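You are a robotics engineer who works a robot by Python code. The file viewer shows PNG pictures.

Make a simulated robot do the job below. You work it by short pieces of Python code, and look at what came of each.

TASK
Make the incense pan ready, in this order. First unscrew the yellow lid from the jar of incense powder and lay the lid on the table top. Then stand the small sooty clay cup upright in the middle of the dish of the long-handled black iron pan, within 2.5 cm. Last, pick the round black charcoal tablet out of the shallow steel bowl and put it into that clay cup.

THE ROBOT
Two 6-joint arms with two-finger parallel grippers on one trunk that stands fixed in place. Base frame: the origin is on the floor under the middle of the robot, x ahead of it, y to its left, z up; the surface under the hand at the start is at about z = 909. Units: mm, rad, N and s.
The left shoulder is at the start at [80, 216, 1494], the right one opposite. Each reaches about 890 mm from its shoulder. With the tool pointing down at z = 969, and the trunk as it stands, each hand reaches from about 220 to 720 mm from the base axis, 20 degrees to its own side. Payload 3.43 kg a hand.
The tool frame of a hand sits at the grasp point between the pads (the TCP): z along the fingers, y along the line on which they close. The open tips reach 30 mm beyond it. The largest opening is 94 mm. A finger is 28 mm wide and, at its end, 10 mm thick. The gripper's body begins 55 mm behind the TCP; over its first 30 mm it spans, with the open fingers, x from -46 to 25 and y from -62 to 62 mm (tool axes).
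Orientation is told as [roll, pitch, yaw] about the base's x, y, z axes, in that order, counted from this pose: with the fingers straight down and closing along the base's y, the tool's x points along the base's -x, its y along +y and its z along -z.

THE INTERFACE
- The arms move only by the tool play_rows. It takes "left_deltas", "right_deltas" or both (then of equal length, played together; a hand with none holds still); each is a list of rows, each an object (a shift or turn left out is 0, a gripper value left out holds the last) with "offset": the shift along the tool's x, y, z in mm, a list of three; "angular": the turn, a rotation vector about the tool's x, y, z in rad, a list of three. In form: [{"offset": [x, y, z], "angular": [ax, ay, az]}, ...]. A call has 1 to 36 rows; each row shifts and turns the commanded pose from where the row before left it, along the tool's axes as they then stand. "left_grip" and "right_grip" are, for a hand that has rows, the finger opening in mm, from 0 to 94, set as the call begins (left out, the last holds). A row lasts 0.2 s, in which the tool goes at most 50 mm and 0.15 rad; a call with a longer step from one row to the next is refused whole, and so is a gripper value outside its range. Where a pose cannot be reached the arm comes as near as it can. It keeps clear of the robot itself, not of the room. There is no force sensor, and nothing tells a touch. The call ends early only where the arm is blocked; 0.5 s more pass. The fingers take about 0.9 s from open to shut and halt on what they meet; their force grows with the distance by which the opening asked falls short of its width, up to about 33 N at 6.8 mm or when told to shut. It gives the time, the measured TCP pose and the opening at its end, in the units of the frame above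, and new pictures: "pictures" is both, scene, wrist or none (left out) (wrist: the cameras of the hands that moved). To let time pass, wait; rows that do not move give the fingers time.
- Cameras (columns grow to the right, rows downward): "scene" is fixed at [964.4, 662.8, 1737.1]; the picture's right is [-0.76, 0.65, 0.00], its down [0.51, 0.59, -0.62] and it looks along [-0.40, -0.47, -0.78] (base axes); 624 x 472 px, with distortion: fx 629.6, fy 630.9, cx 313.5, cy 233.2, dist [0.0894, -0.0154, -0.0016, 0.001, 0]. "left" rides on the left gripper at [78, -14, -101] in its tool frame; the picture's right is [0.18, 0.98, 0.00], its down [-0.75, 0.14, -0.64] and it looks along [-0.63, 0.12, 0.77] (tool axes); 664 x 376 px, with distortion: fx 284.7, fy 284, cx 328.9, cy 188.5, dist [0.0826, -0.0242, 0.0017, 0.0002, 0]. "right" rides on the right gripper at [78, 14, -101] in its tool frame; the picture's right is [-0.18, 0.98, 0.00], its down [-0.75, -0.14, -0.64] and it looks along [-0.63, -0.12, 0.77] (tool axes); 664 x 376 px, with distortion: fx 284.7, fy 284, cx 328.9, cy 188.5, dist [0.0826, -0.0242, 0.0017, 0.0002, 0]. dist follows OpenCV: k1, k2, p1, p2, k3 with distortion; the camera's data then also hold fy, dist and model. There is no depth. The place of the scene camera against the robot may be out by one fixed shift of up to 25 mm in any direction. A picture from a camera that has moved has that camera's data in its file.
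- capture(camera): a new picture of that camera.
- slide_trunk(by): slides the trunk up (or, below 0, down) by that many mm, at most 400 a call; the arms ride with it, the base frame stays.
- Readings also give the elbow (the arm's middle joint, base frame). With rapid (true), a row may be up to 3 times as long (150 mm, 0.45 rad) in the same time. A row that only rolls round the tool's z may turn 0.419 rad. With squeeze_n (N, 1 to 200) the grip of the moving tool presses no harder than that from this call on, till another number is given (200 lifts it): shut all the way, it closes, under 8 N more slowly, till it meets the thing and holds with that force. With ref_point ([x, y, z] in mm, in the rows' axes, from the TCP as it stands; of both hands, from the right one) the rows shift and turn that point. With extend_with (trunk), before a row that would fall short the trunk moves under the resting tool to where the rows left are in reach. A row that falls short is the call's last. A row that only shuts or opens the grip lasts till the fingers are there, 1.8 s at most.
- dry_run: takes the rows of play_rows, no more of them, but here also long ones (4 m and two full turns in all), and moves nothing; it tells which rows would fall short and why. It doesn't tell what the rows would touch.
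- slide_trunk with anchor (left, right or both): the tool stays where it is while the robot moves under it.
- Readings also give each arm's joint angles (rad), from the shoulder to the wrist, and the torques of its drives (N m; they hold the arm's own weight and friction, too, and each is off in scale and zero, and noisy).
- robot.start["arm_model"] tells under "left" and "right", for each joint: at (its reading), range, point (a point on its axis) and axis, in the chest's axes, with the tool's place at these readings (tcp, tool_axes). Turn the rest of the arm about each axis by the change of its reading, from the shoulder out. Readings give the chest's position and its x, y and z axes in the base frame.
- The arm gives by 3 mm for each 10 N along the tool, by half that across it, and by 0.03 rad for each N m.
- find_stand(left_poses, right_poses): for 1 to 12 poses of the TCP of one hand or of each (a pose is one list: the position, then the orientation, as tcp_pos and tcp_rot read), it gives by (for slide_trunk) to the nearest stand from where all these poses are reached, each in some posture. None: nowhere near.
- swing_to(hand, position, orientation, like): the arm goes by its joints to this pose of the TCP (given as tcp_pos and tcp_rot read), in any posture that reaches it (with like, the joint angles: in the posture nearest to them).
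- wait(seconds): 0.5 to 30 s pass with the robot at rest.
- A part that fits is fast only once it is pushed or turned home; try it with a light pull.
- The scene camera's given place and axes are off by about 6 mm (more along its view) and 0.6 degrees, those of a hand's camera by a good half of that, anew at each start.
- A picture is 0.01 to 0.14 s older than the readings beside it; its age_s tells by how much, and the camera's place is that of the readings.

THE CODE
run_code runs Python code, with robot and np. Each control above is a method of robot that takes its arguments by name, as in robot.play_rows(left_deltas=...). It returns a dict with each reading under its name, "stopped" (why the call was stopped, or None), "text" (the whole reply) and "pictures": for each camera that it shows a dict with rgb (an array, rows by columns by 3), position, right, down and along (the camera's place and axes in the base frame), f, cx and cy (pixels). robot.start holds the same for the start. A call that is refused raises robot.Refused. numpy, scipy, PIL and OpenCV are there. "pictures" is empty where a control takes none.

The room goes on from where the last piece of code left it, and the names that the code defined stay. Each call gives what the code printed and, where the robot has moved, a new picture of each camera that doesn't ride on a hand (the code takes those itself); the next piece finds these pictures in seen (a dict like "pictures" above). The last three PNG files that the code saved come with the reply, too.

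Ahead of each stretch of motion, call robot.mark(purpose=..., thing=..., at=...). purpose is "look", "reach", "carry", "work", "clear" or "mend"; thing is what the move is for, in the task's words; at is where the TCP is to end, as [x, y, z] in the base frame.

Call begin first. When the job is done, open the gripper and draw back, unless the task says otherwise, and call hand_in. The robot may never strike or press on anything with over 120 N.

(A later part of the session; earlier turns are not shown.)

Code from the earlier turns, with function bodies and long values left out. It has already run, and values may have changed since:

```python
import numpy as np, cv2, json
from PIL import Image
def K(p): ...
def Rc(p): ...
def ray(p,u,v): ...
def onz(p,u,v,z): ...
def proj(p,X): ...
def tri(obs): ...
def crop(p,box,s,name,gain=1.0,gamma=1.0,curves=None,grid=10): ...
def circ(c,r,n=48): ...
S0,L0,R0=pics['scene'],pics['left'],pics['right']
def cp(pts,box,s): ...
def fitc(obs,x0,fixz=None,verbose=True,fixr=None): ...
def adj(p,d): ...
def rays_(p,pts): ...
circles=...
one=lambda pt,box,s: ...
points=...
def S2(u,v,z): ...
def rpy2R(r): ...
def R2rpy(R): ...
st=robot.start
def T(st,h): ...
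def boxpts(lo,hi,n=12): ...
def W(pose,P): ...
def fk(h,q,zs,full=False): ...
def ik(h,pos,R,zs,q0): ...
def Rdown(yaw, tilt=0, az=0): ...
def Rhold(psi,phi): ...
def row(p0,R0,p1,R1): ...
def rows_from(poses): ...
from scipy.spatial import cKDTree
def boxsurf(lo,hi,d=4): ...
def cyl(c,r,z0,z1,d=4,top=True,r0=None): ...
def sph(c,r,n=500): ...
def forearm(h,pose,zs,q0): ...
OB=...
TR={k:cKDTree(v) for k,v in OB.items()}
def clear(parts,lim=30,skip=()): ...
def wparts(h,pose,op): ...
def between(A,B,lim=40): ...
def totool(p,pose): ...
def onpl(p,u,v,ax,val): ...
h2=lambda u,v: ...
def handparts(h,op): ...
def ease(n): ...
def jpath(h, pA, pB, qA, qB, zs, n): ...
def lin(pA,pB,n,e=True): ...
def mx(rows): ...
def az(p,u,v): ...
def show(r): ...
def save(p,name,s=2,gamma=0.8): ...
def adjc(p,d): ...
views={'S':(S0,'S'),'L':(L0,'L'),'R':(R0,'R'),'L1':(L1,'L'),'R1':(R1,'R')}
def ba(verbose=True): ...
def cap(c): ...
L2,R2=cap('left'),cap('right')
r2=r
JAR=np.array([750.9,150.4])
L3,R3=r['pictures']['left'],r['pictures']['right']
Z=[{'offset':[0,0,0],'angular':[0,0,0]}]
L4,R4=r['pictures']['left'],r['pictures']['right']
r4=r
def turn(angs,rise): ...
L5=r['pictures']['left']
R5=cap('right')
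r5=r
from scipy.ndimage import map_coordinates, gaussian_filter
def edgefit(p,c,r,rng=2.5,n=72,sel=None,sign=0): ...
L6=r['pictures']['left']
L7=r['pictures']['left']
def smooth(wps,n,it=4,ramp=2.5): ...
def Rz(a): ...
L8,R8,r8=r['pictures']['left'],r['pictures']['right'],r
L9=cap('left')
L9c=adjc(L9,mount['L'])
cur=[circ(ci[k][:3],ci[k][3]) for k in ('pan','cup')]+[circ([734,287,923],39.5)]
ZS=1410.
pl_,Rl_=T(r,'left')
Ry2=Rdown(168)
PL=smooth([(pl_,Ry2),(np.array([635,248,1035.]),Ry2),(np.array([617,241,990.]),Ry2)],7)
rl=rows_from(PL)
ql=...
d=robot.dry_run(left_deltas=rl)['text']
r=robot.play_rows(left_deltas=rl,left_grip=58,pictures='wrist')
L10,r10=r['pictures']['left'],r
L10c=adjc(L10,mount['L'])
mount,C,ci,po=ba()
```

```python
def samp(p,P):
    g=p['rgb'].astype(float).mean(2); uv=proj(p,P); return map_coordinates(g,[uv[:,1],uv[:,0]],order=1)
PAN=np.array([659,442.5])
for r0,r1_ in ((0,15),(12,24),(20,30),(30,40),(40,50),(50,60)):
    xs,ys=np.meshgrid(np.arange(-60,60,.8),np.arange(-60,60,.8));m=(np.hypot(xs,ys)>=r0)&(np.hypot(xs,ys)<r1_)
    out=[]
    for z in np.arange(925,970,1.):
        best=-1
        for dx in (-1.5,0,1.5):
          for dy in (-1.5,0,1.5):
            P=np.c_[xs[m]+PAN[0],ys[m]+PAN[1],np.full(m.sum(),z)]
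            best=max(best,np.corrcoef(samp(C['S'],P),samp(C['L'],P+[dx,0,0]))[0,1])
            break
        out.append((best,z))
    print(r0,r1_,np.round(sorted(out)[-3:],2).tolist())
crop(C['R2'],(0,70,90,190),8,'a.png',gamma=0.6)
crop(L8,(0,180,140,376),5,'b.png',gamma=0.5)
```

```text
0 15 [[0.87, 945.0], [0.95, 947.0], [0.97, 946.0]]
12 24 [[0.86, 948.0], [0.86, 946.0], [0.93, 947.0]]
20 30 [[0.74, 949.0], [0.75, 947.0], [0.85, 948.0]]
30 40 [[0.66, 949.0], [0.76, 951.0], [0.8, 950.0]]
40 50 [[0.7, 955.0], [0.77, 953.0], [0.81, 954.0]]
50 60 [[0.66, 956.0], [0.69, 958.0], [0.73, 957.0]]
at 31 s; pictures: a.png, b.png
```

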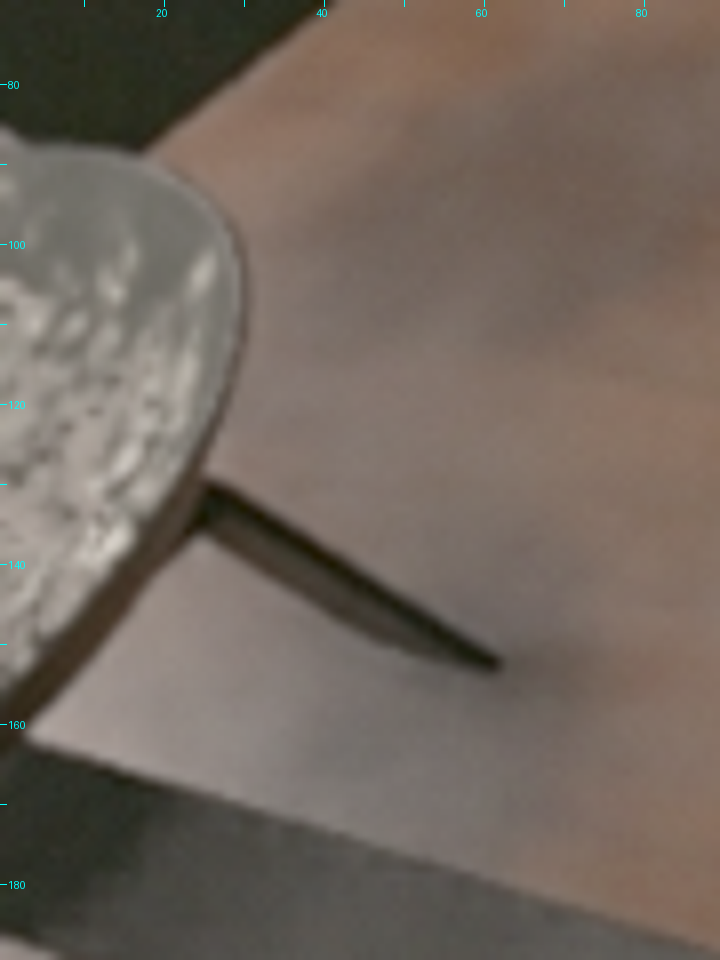

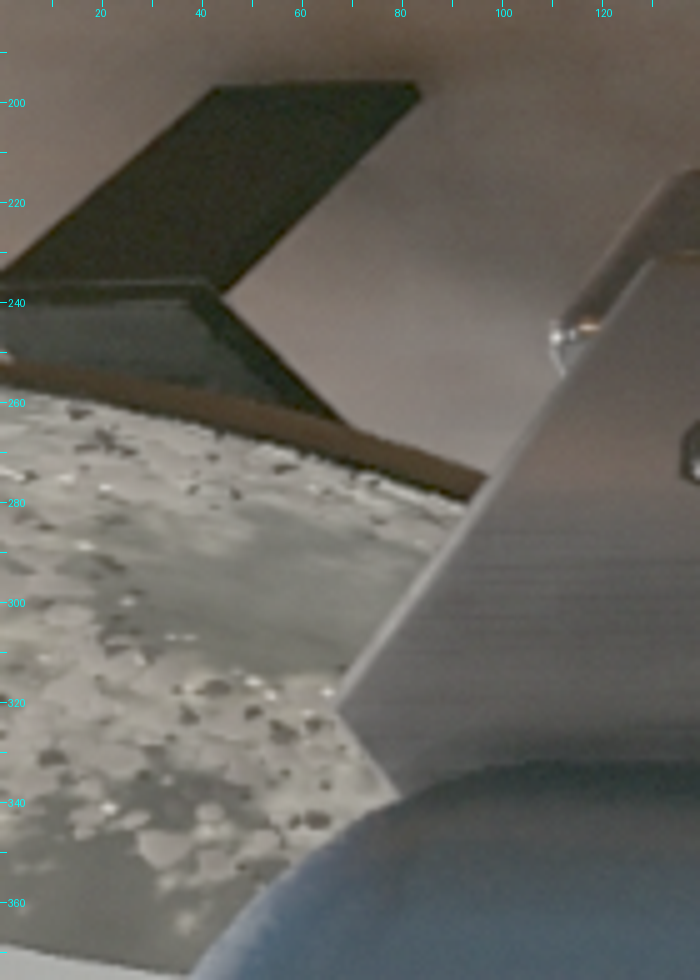

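```python
pl_,_=T(r,'left')
PL=lin((pl_,Ry2),(np.array([617.4,240.0,945.3]),Ry2),5)
r=robot.play_rows(left_deltas=rows_from(PL));show(r)
r=robot.play_rows(left_deltas=Z,left_grip=0,squeeze_n=14,pictures='wrist');show(r)
L11,r11=r['pictures']['left'],r
crop(L11,(220,70,450,250),5,'a.png',gamma=0.6)
```

```text
stopped None
t 33.4
left_tcp_pos [616.9, 240.9, 944.6]
left_tcp_rot [-0.001, -0.002, 2.934]
left_opening 58.1
left_joint angles [0.045, 0.546, 0.0, 1.241, 0.0, -1.789, 2.889]
left_joint torques [-1.33, 19.89, 0.74, 6.36, 0.09, -0.02, 0.32]
right_tcp_pos [650.1, -335.6, 1255.0]
right_tcp_rot [-0.019, 1.36, 2.669]
right_opening 93.9
right_joint angles [0.086, 0.346, 0.0, 2.093, -0.398, -1.126, -2.878]
right_joint torques [-2.22, 8.49, 0.37, 6.63, -0.23, 1.17, -0.22]
chest position [-0.4, 1.2, 1408.8]
stopped None
t 37.3
left_tcp_pos [616.6, 241.2, 944.9]
left_tcp_rot [0.001, -0.006, 2.935]
left_opening 0.2
left_joint angles [0.045, 0.55, 0.0, 1.239, 0.0, -1.792, 2.887]
left_joint torques [-0.85, 19.03, 1.65, 5.99, 0.03, 0.02, 0.32]
right_tcp_pos [650.0, -336.0, 1254.9]
right_tcp_rot [-0.021, 1.36, 2.667]
right_opening 93.9
right_joint angles [0.086, 0.346, 0.0, 2.093, -0.398, -1.126, -2.878]
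right_joint torques [-1.88, 8.26, 0.48, 7.05, -0.1, 1.17, -0.17]
chest position [-0.6, 0.8, 1408.9]
at 37 s; pictures: scene, a.png
```

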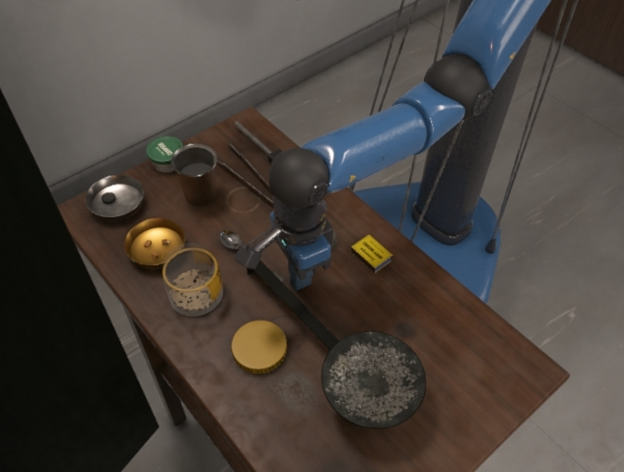

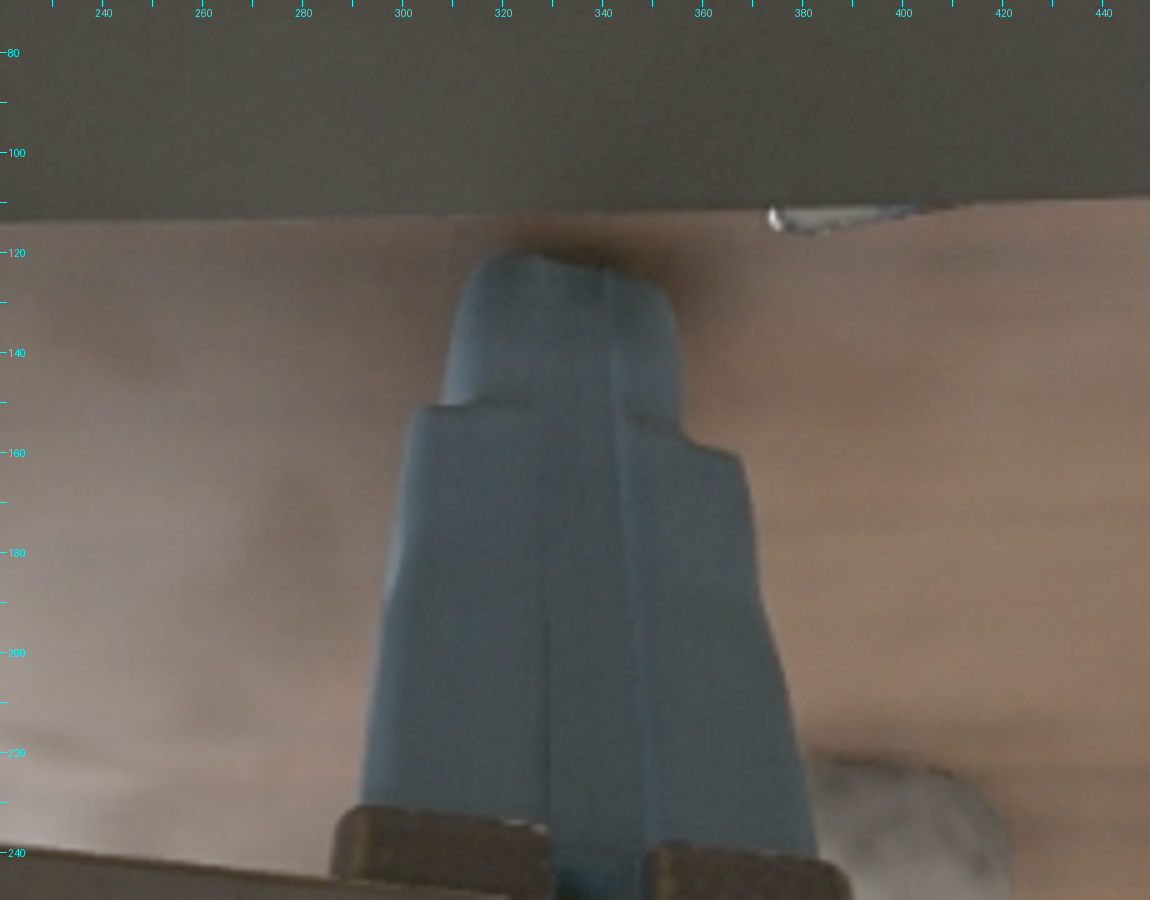

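```python
S11=cap('scene');L11b=cap('left')
save(L11b,'a.png',gamma=0.65)
crop(S11,(250,190,410,320),7,'b.png',gamma=0.55)
R11=cap('right');save(R11,'c.png')
```

```text
at 37 s; pictures: a.png, b.png, c.png
```

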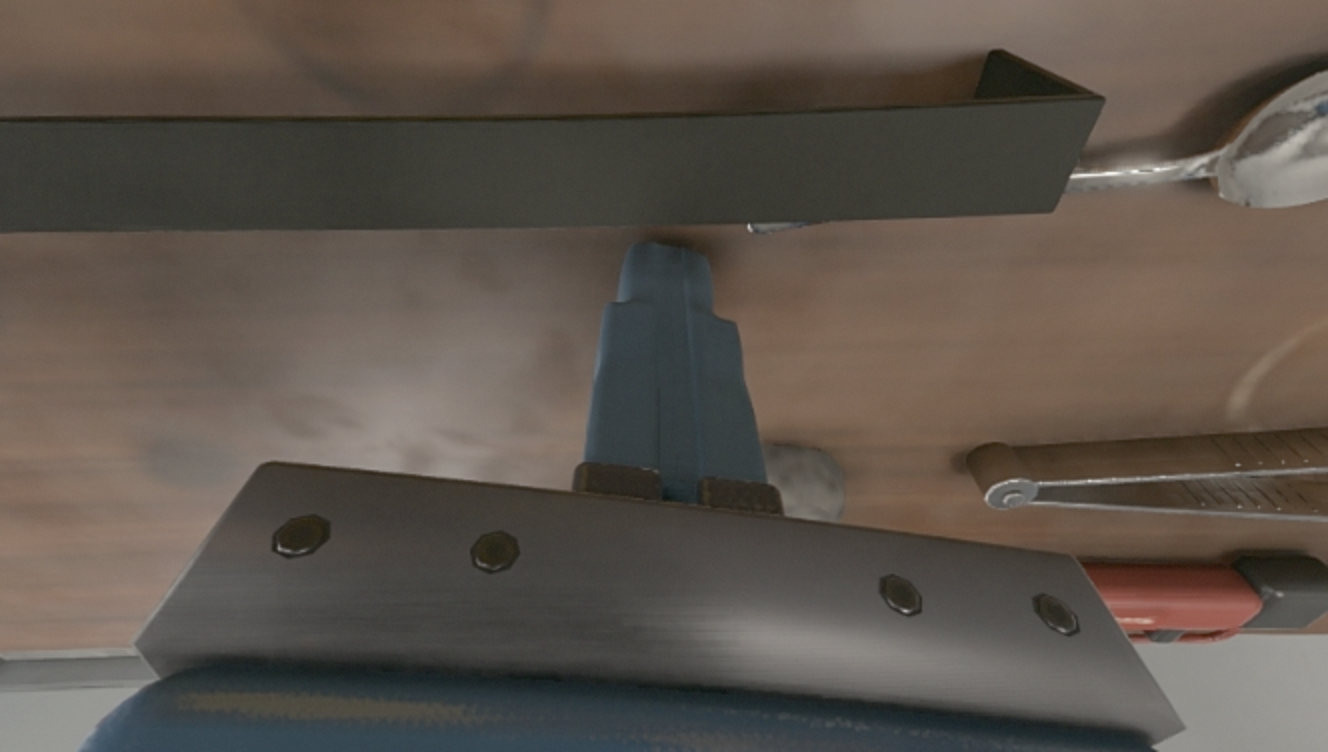

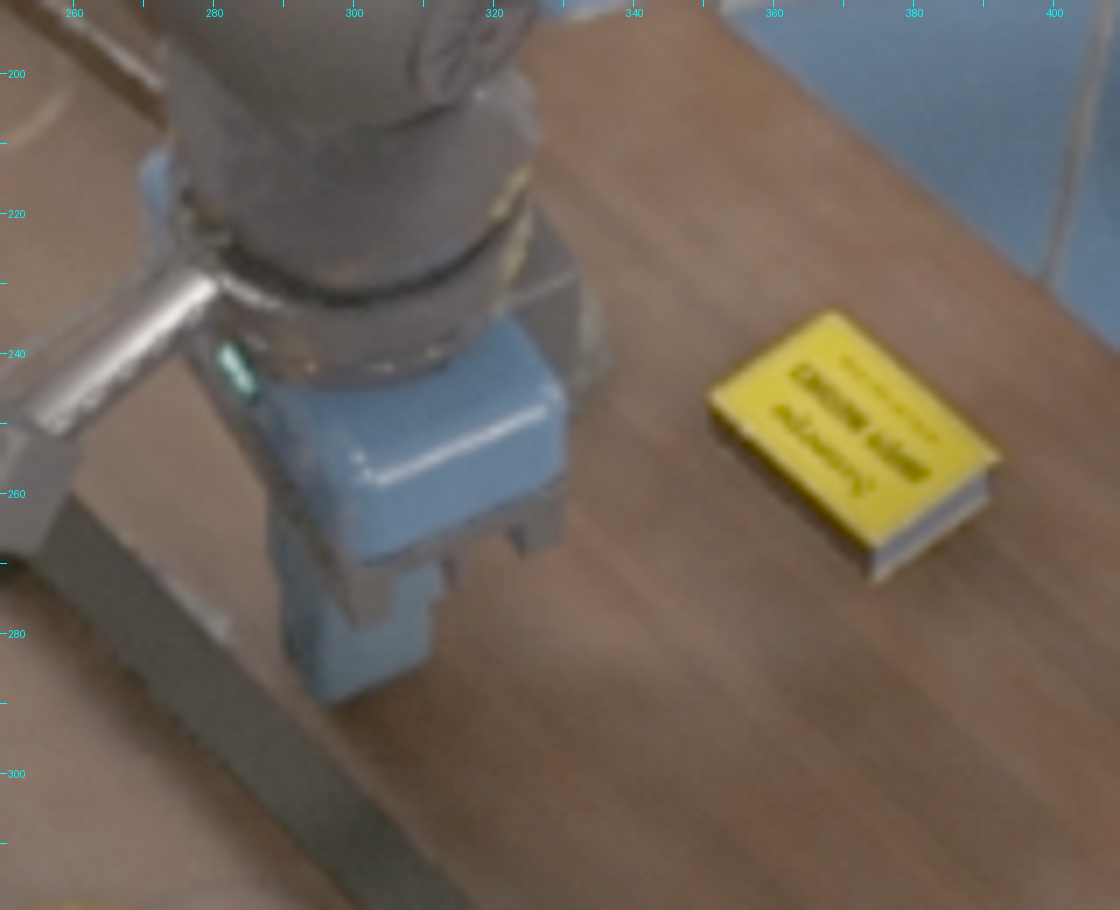

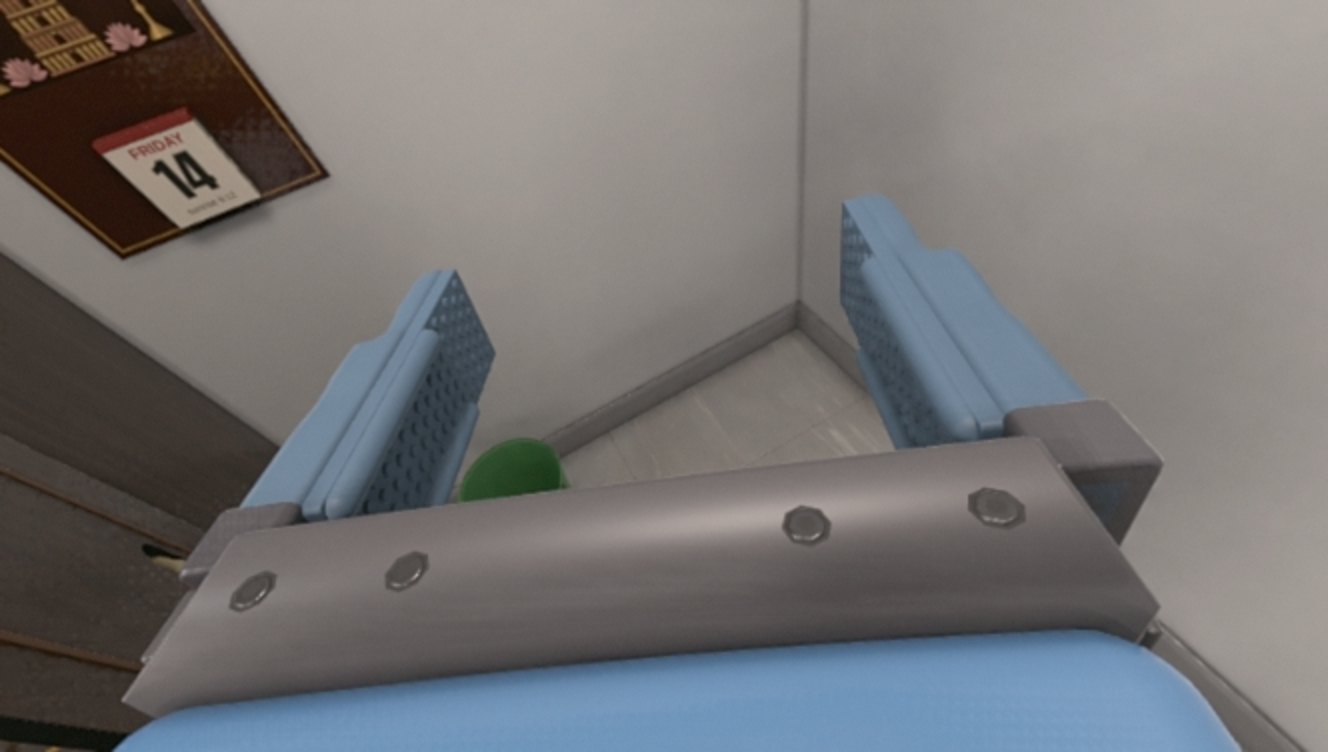

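```python
print(np.round(onz(adjc(L11b,mount['L']),398,235,915)),np.round(onz(adjc(S11,mount['S']),336,239,915)))
pl_,_=T(r,'left')
PL=smooth([(pl_,Ry2),(np.array([614,238,985.]),Ry2),(np.array([596,212,1005.]),Ry2)],5)
robot.mark(purpose='mend',thing='small sooty clay cup',at=[596,212,1005])
r=robot.play_rows(left_deltas=rows_from(PL),left_grip=64,pictures='both');show(r)
L12,S12,r12=r['pictures']['left'],r['pictures']['scene'],r
save(L12,'a.png',gamma=0.65)
crop(S12,(280,200,370,280),12,'b.png',gamma=0.55,grid=5)
crop(L12,(280,110,400,215),9,'c.png',gamma=0.6)
```

```text
[545. 194. 915.] [518. 212. 915.]
stopped None
t 38.7
left_tcp_pos [595.8, 212.2, 1004.1]
left_tcp_rot [0.0, -0.001, 2.935]
left_opening 63.7
left_joint angles [-0.01, 0.52, 0.0, 1.478, -0.002, -2.0, 2.943]
left_joint torques [-0.67, 19.07, 1.07, 5.61, 0.02, 0.03, 0.25]
right_tcp_pos [650.1, -335.8, 1254.9]
right_tcp_rot [-0.021, 1.36, 2.669]
right_opening 93.9
right_joint angles [0.086, 0.346, 0.0, 2.093, -0.398, -1.126, -2.878]
right_joint torques [-2.27, 8.71, 0.26, 7.26, -0.02, 1.11, -0.21]
chest position [-0.5, 0.9, 1408.8]
at 39 s; pictures: scene, a.png, b.png, c.png
```

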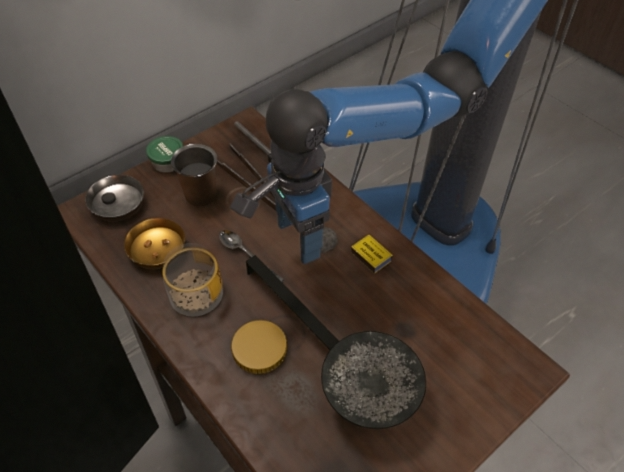

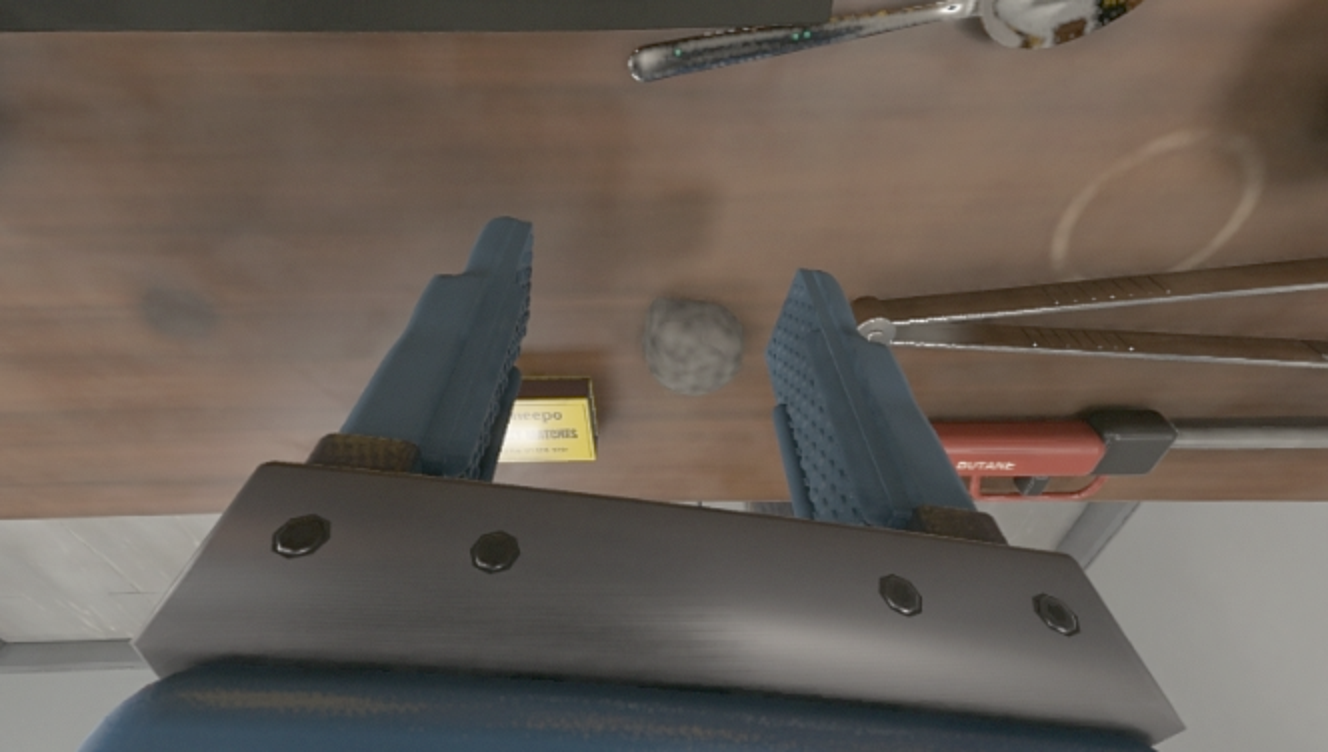

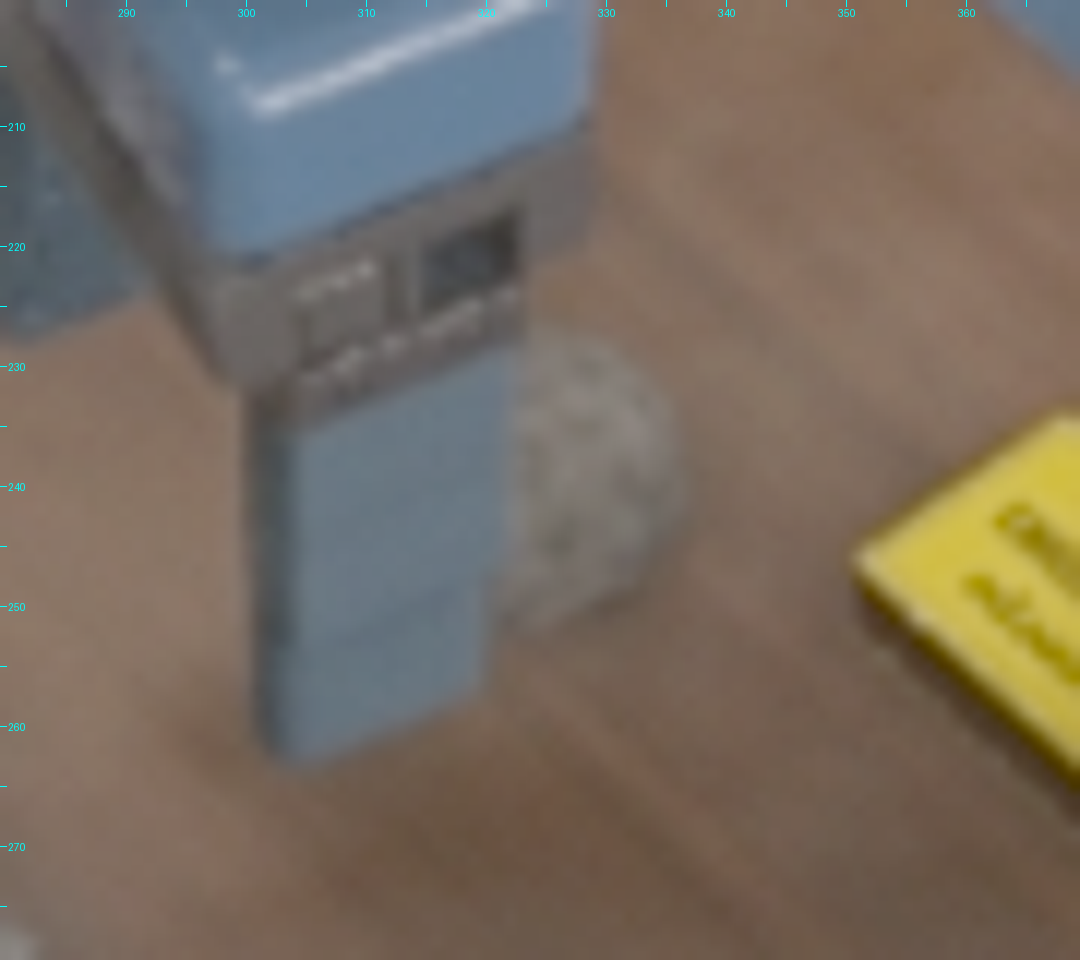

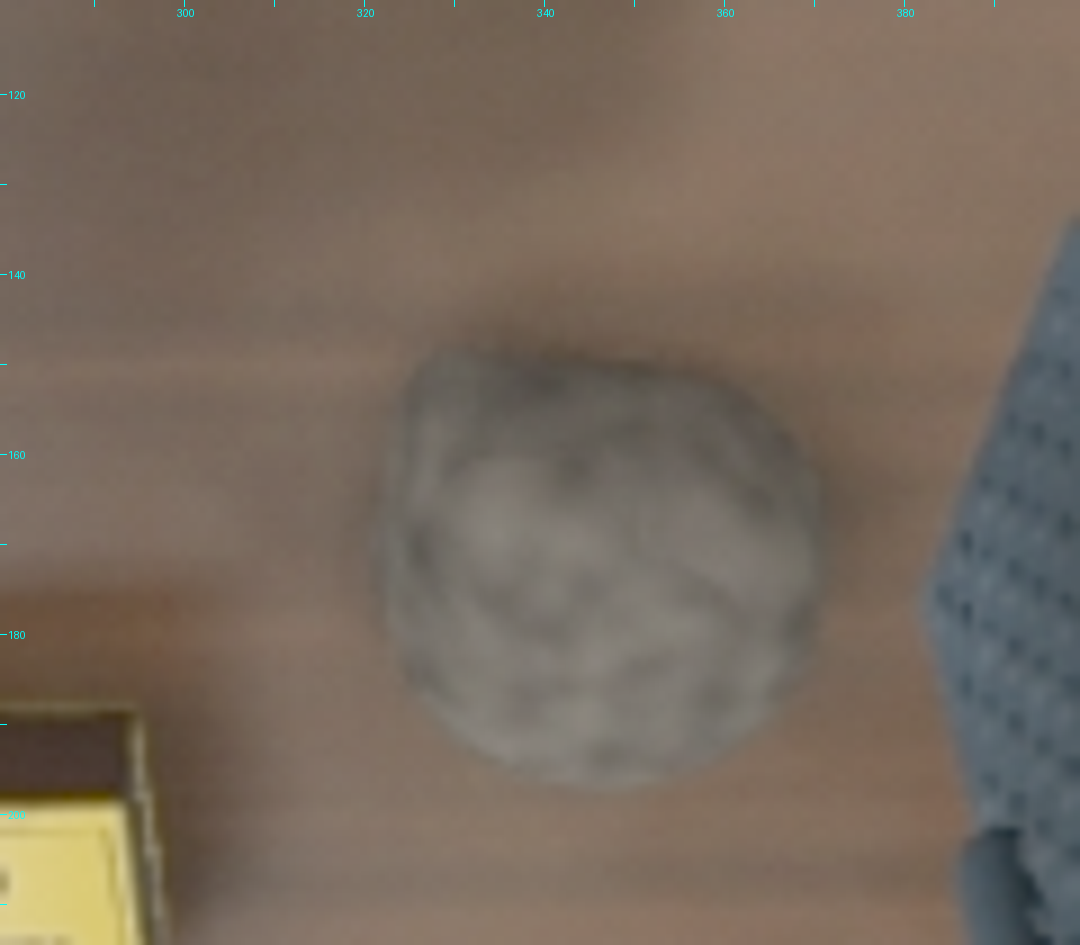

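```python
Lt=totool(adjc(L0,mount['L']),T(st,'left'));print(Lt['position'])
print('L near corner',onpl(Lt,*h2(858,279),1,47),onpl(Lt,*h2(466,211),1,-47),'far',onpl(Lt,*h2(819,358),1,47),onpl(Lt,*h2(468,318),1,-47))
Rl4=totool(adjc(R4,mount['R']),T(r4,'left'));print(Rl4['position'])
print('R4 view',onpl(Rl4,*h2(836,230),1,39.3),onpl(Rl4,*h2(836,230),0,-14))
Rl5=totool(adjc(R5,mount['R']),T(r5,'left'));print(Rl5['position'])
for uv in [(515,425),(680,410)]: print('R5',onpl(Rl5,*h2(*uv),1,-48.5),onpl(Rl5,*h2(*uv),1,-46))
Rl2=totool(adjc(R2,mount['R']),T(r2,'left'))
print('R2',onpl(Rl2,*h2(848,60),1,47),onpl(Rl2,*h2(417,105),1,-47),onpl(Rl2,*h2(446,40),1,-47))
L12c=adjc(L12,mount['L']);S12c=adjc(S12,mount['S'])
e12=cp([(378,520),(385,440),(620,358),(720,378),(790,430),(825,520),(820,600),(385,600)],(280,110),9)
fitc([(L12c,e12)],[538,202,910,22],fixz=910)
eS=cp([(690,490),(665,560),(620,600),(670,400)],(280,200),12)
x=fitc([(L12c,e12),(S12c,eS)],[538,202,910,22],fixz=910.5)
print('spout',onz(L12c,*one((445,345),(280,110),9),910))
crop(L12c,(300,130,390,210),11,'a.png',gamma=0.7,curves=[circ(x[:3],x[3]),circ([x[0],x[1],923],12,24),circ([x[0],x[1],917],19,24)])
crop(R3,(400,60,520,140),9,'b.png',gamma=0.7)
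crop(L10,(215,90,430,200),6,'c.png',gamma=0.7)
```

```text
[ 75.95882843 -15.4579522  -98.38888225]
L near corner [13.  47.  27.3] [ 15.8 -47.   22. ] far [-13.   47.   27.9] [-11.6 -47.   20.2]
[-87.32817007  31.40010055 -46.79603686]
R4 view [-30.3  39.3  10.4] [-14.   41.6  26.7]
[-21.40831933 -88.42317996 -44.17524723]
R5 [ 11.4 -48.5  27. ] [ 13.4 -46.   31.4]
R5 [-13.2 -48.5  28.2] [-12.7 -46.   32.7]
R2 [-31.5  47.   18.1] [-12.5 -47.   29.4] [ 13.  -47.   28.8]
[531.6 198.  910.   21.6] rms 0.78
[531.1 198.  910.5  22.1] rms 0.96
spout [554.37785023 211.76244847 910.        ]
at 39 s; pictures: a.png, b.png, c.png
```

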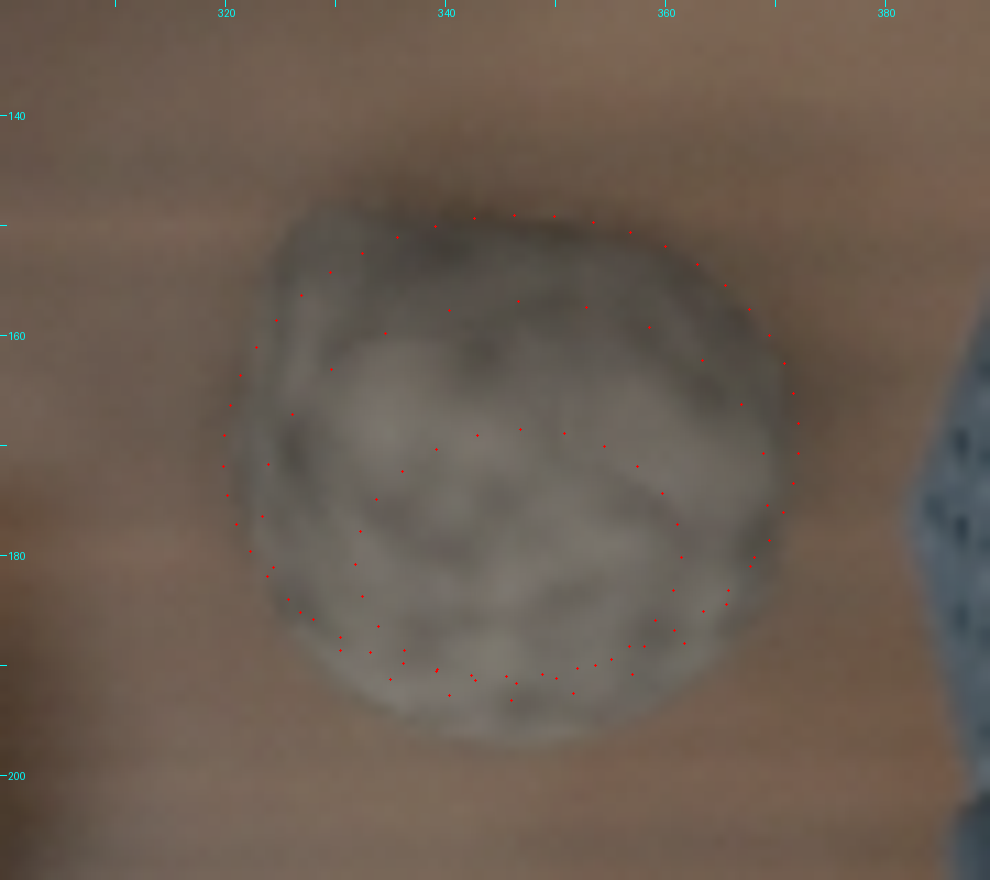

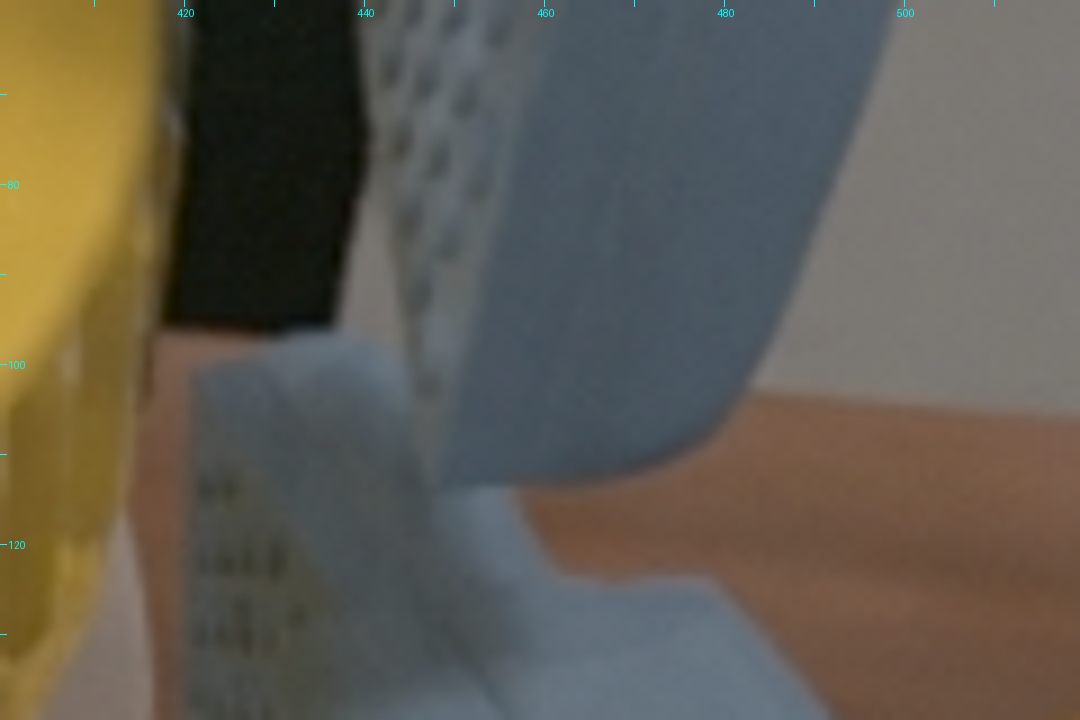

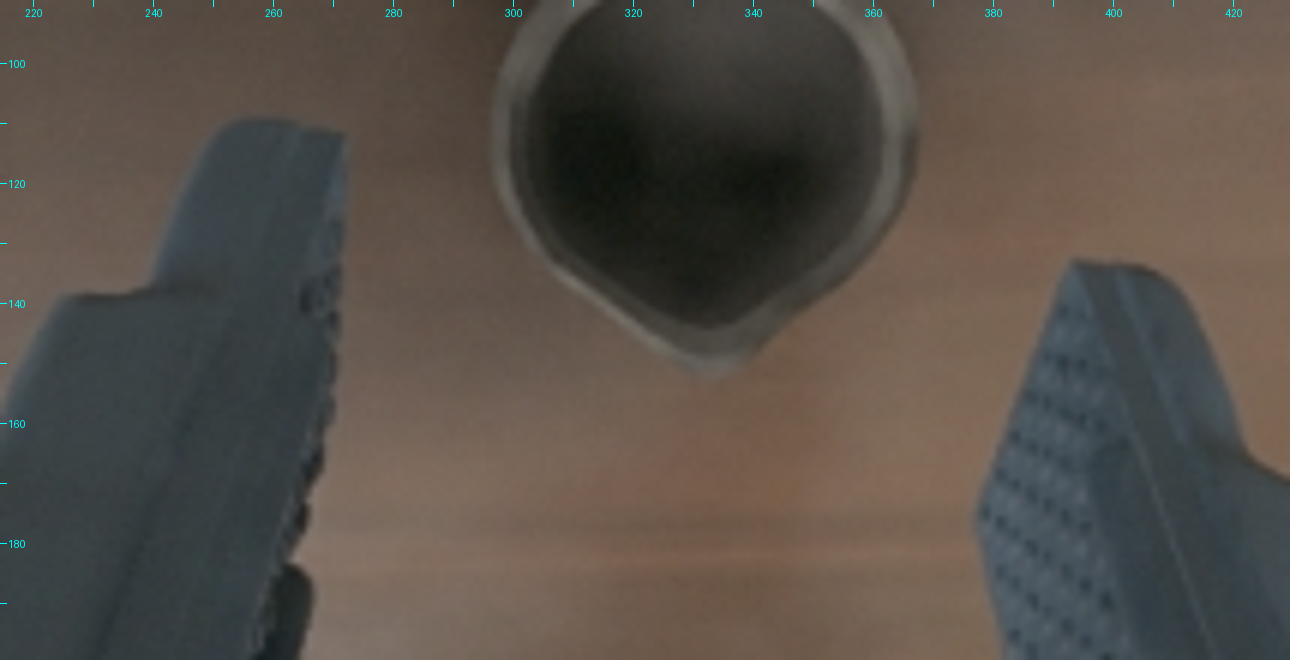

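```python
box=(280,62,385,100)
ims=[Image.fromarray(p['rgb']).crop(box).resize((105*10,38*10),Image.BICUBIC) for p in (L4,L5,L6,L7,L8)]
out=Image.new('RGB',(1050,380*5))
for i,m in enumerate(ims): out.paste(m,(0,380*i))
out.resize((700,1266)).save('a.png')
crop(S0,(275,258,325,305),18,'b.png',gain=2.2,gamma=0.8,grid=5,curves=None)
crop(L10,(290,68,375,156),10,'c.png',gain=2.2,gamma=0.8)
```

```text
at 39 s; pictures: a.png, b.png, c.png
```

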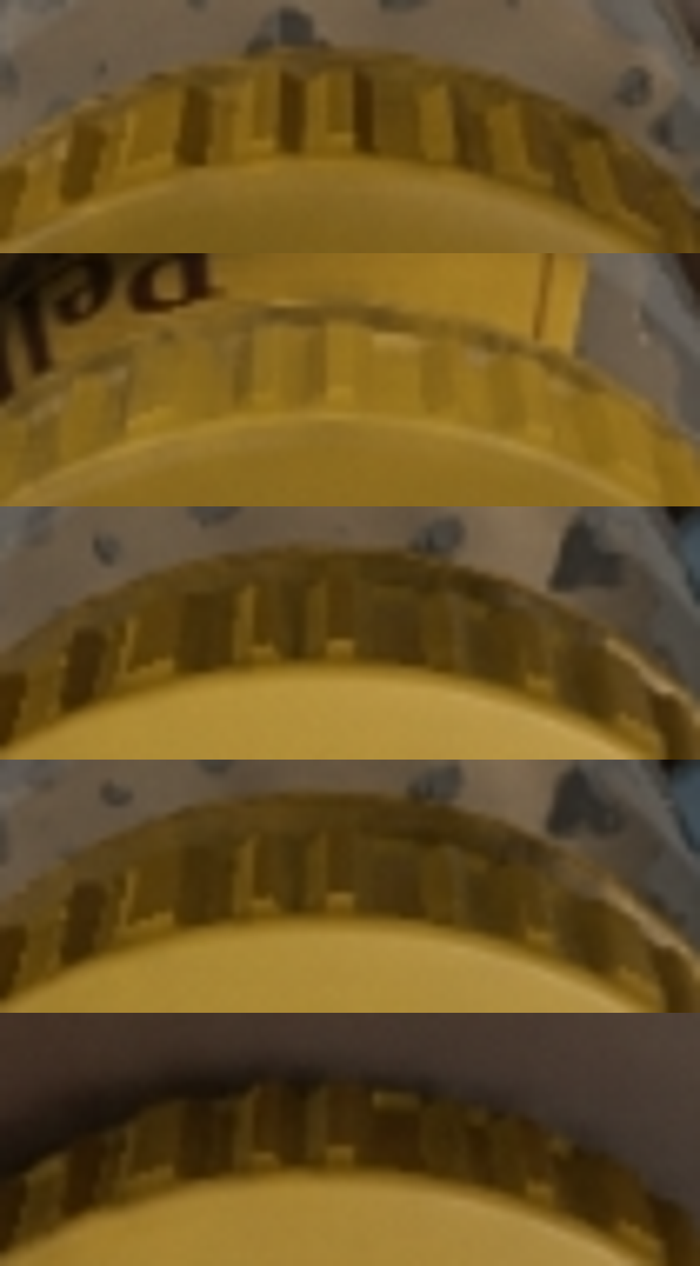

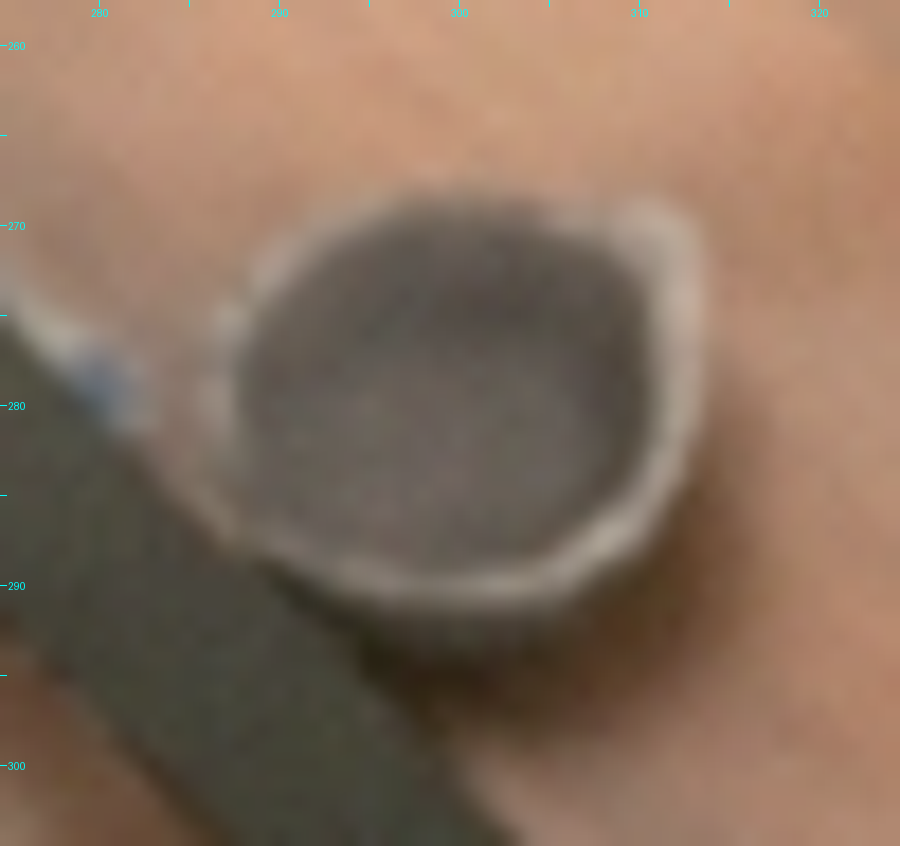

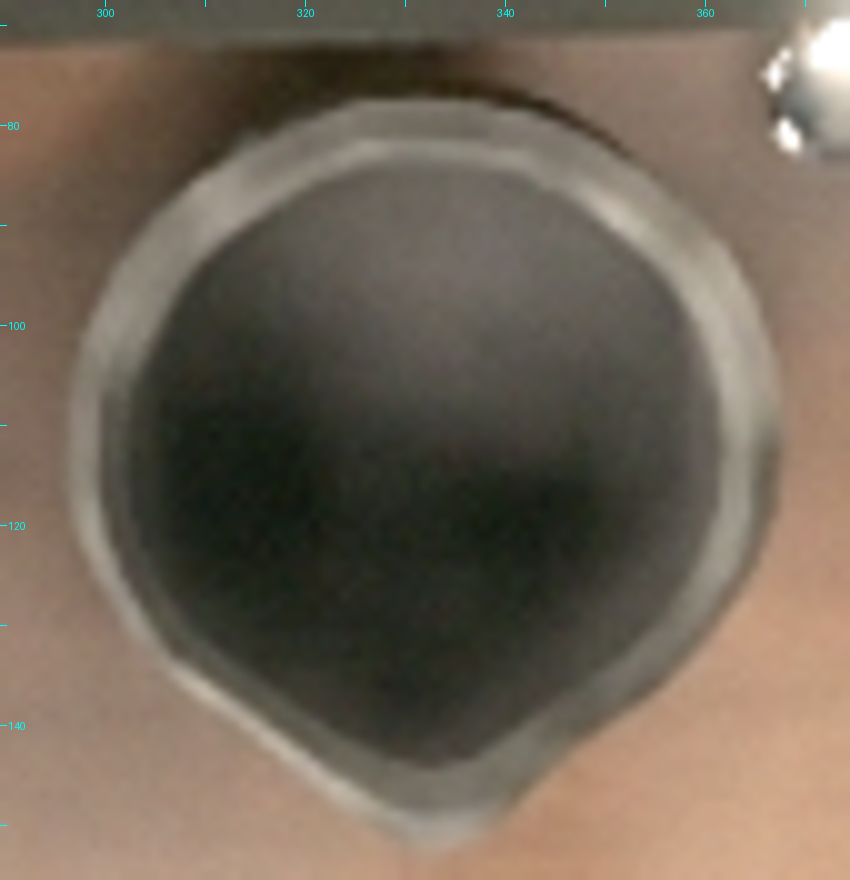

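```python
CUP=np.array([531.3,198.0])
print('match',[np.round(onz(L12c,*h2(u,v),z)) for u,v,z in [(594,377,909),(597,460,923),(590,398,923)]],'lighter',[np.round(onz(L12c,*h2(u,v),z)) for u,v,z in [(940,422,918),(945,470,925),(1100,475,925)]],'edge',np.round(onz(L12c,*h2(700,503),909)),'tongs',np.round(onz(L12c,*h2(875,330),922)))
print(np.round(onz(C['L10'],*h2(935,490),922)),np.round(onz(C['S'],324,191,922)))
OB['match']=boxsurf([476,248,909],[516,300,924],3);OB['lighter']=boxsurf([440,10,909],[487,128,930],3);OB['tongs']=boxsurf([522,-30,909],[553,137,926],3)
OB['jar']=cyl(JAR,41,909,992)
for k in OB: TR[k]=cKDTree(OB[k])
def handparts(h,op):
    sy=14 if h=='right' else -14; o=op/2
    return {'fing':np.vstack([boxsurf([-13,o,0],[13,o+10,29.5],2),boxsurf([-13,-o-10,0],[13,-o,29.5],2),boxsurf([-14,o,-56],[14,o+15,0],2),boxsurf([-14,-o-15,-56],[14,-o,0],2)]),
     'body':np.vstack([boxsurf([-20,-50,-75],[20,50,-55],2),boxsurf([-25,-51,-108],[25,51,-75],3),boxsurf([-46,-16,-95],[-20,16,-55],3)]),
     'cam':np.vstack([boxsurf([68,sy-16,-128],[98,sy+16,-96]),boxsurf([30,sy-10,-130],[68,sy+10,-115])]),
     'wrist':np.vstack([cyl([0,0],38,-190,-108,5,False),sph([0,0,-205],41)])}
CORN=np.array([-13,0,29.5])
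def cupgrasp(psi,phi,ahead=2.5,dz=0):
    R=Rhold(psi,phi); s=np.radians(psi)
    return (np.r_[CUP+ahead*np.array([np.cos(s),np.sin(s)]),909+dz]-R@CORN,R)
ql0=np.array(r['left_joint angles'])
for psi in (8,14,20):
    g=cupgrasp(psi,25); B=wparts('left',g,56)
    best=min([forearm('left',g,1409,[-.2,0,0,1.8,s5,-.7,s7]) for s5 in (-.8,.8) for s7 in (2.2,-2.2)],key=lambda a:a[2]);B['fore']=best[0]
    print(psi,np.round(g[0],1),np.round(best[1],2),round(best[2],1),np.round(fk('left',best[1],1409,True)[2][3]),clear(B,20),B['body'][:,2].min())
```

```text
match [array([512., 242., 909.]), array([473., 243., 923.]), array([512., 242., 923.])] lighter [array([489.,  87., 918.]), array([465.,  80., 925.]), array([461.,  11., 925.])] edge [420. 192. 909.] tongs [544. 128. 922.]
[488. 122. 922.] [467. 124. 922.]
8 [512.7 195.4 933.2] [-0.18 -0.28  0.    1.87 -0.58 -0.55 -2.49] 0.0 [  16.  227. 1051.] {'fing-tongs': 16.6, 'fing-table': 0.7, 'fing-match': 10.7, 'body-lighter': 12.9, 'body-table': 5.9} 914.8030861448797
14 [513.1 193.5 933.2] [-0.26 -0.26  0.    1.85 -0.78 -0.67 -2.25] 0.0 [  25.  230. 1049.] {'fing-tongs': 14.0, 'fing-lighter': 15.5, 'fing-table': 0.7, 'fing-match': 13.8, 'body-lighter': 8.9, 'body-table': 5.9} 914.8030861448797
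20 [513.7 191.6 933.2] [-0.32 -0.23  0.    1.83 -0.91 -0.8  -2.09] 0.0 [  37.  230. 1048.] {'fing-tongs': 11.2, 'fing-lighter': 11.6, 'fing-table': 1.0, 'fing-match': 14.2, 'body-lighter': 8.4, 'body-table': 6.0} 914.8030861448797
at 39 s; pictures: none, as the robot has not moved
```

```python
crop(L12,(235,135,600,265),4,'a.png',gamma=0.7)
crop(S0,(270,150,410,290),8,'b.png',gamma=0.7)
crop(L10,(255,170,600,290),4,'c.png',gamma=0.7)
```

```text
at 39 s; pictures: a.png, b.png, c.png
```

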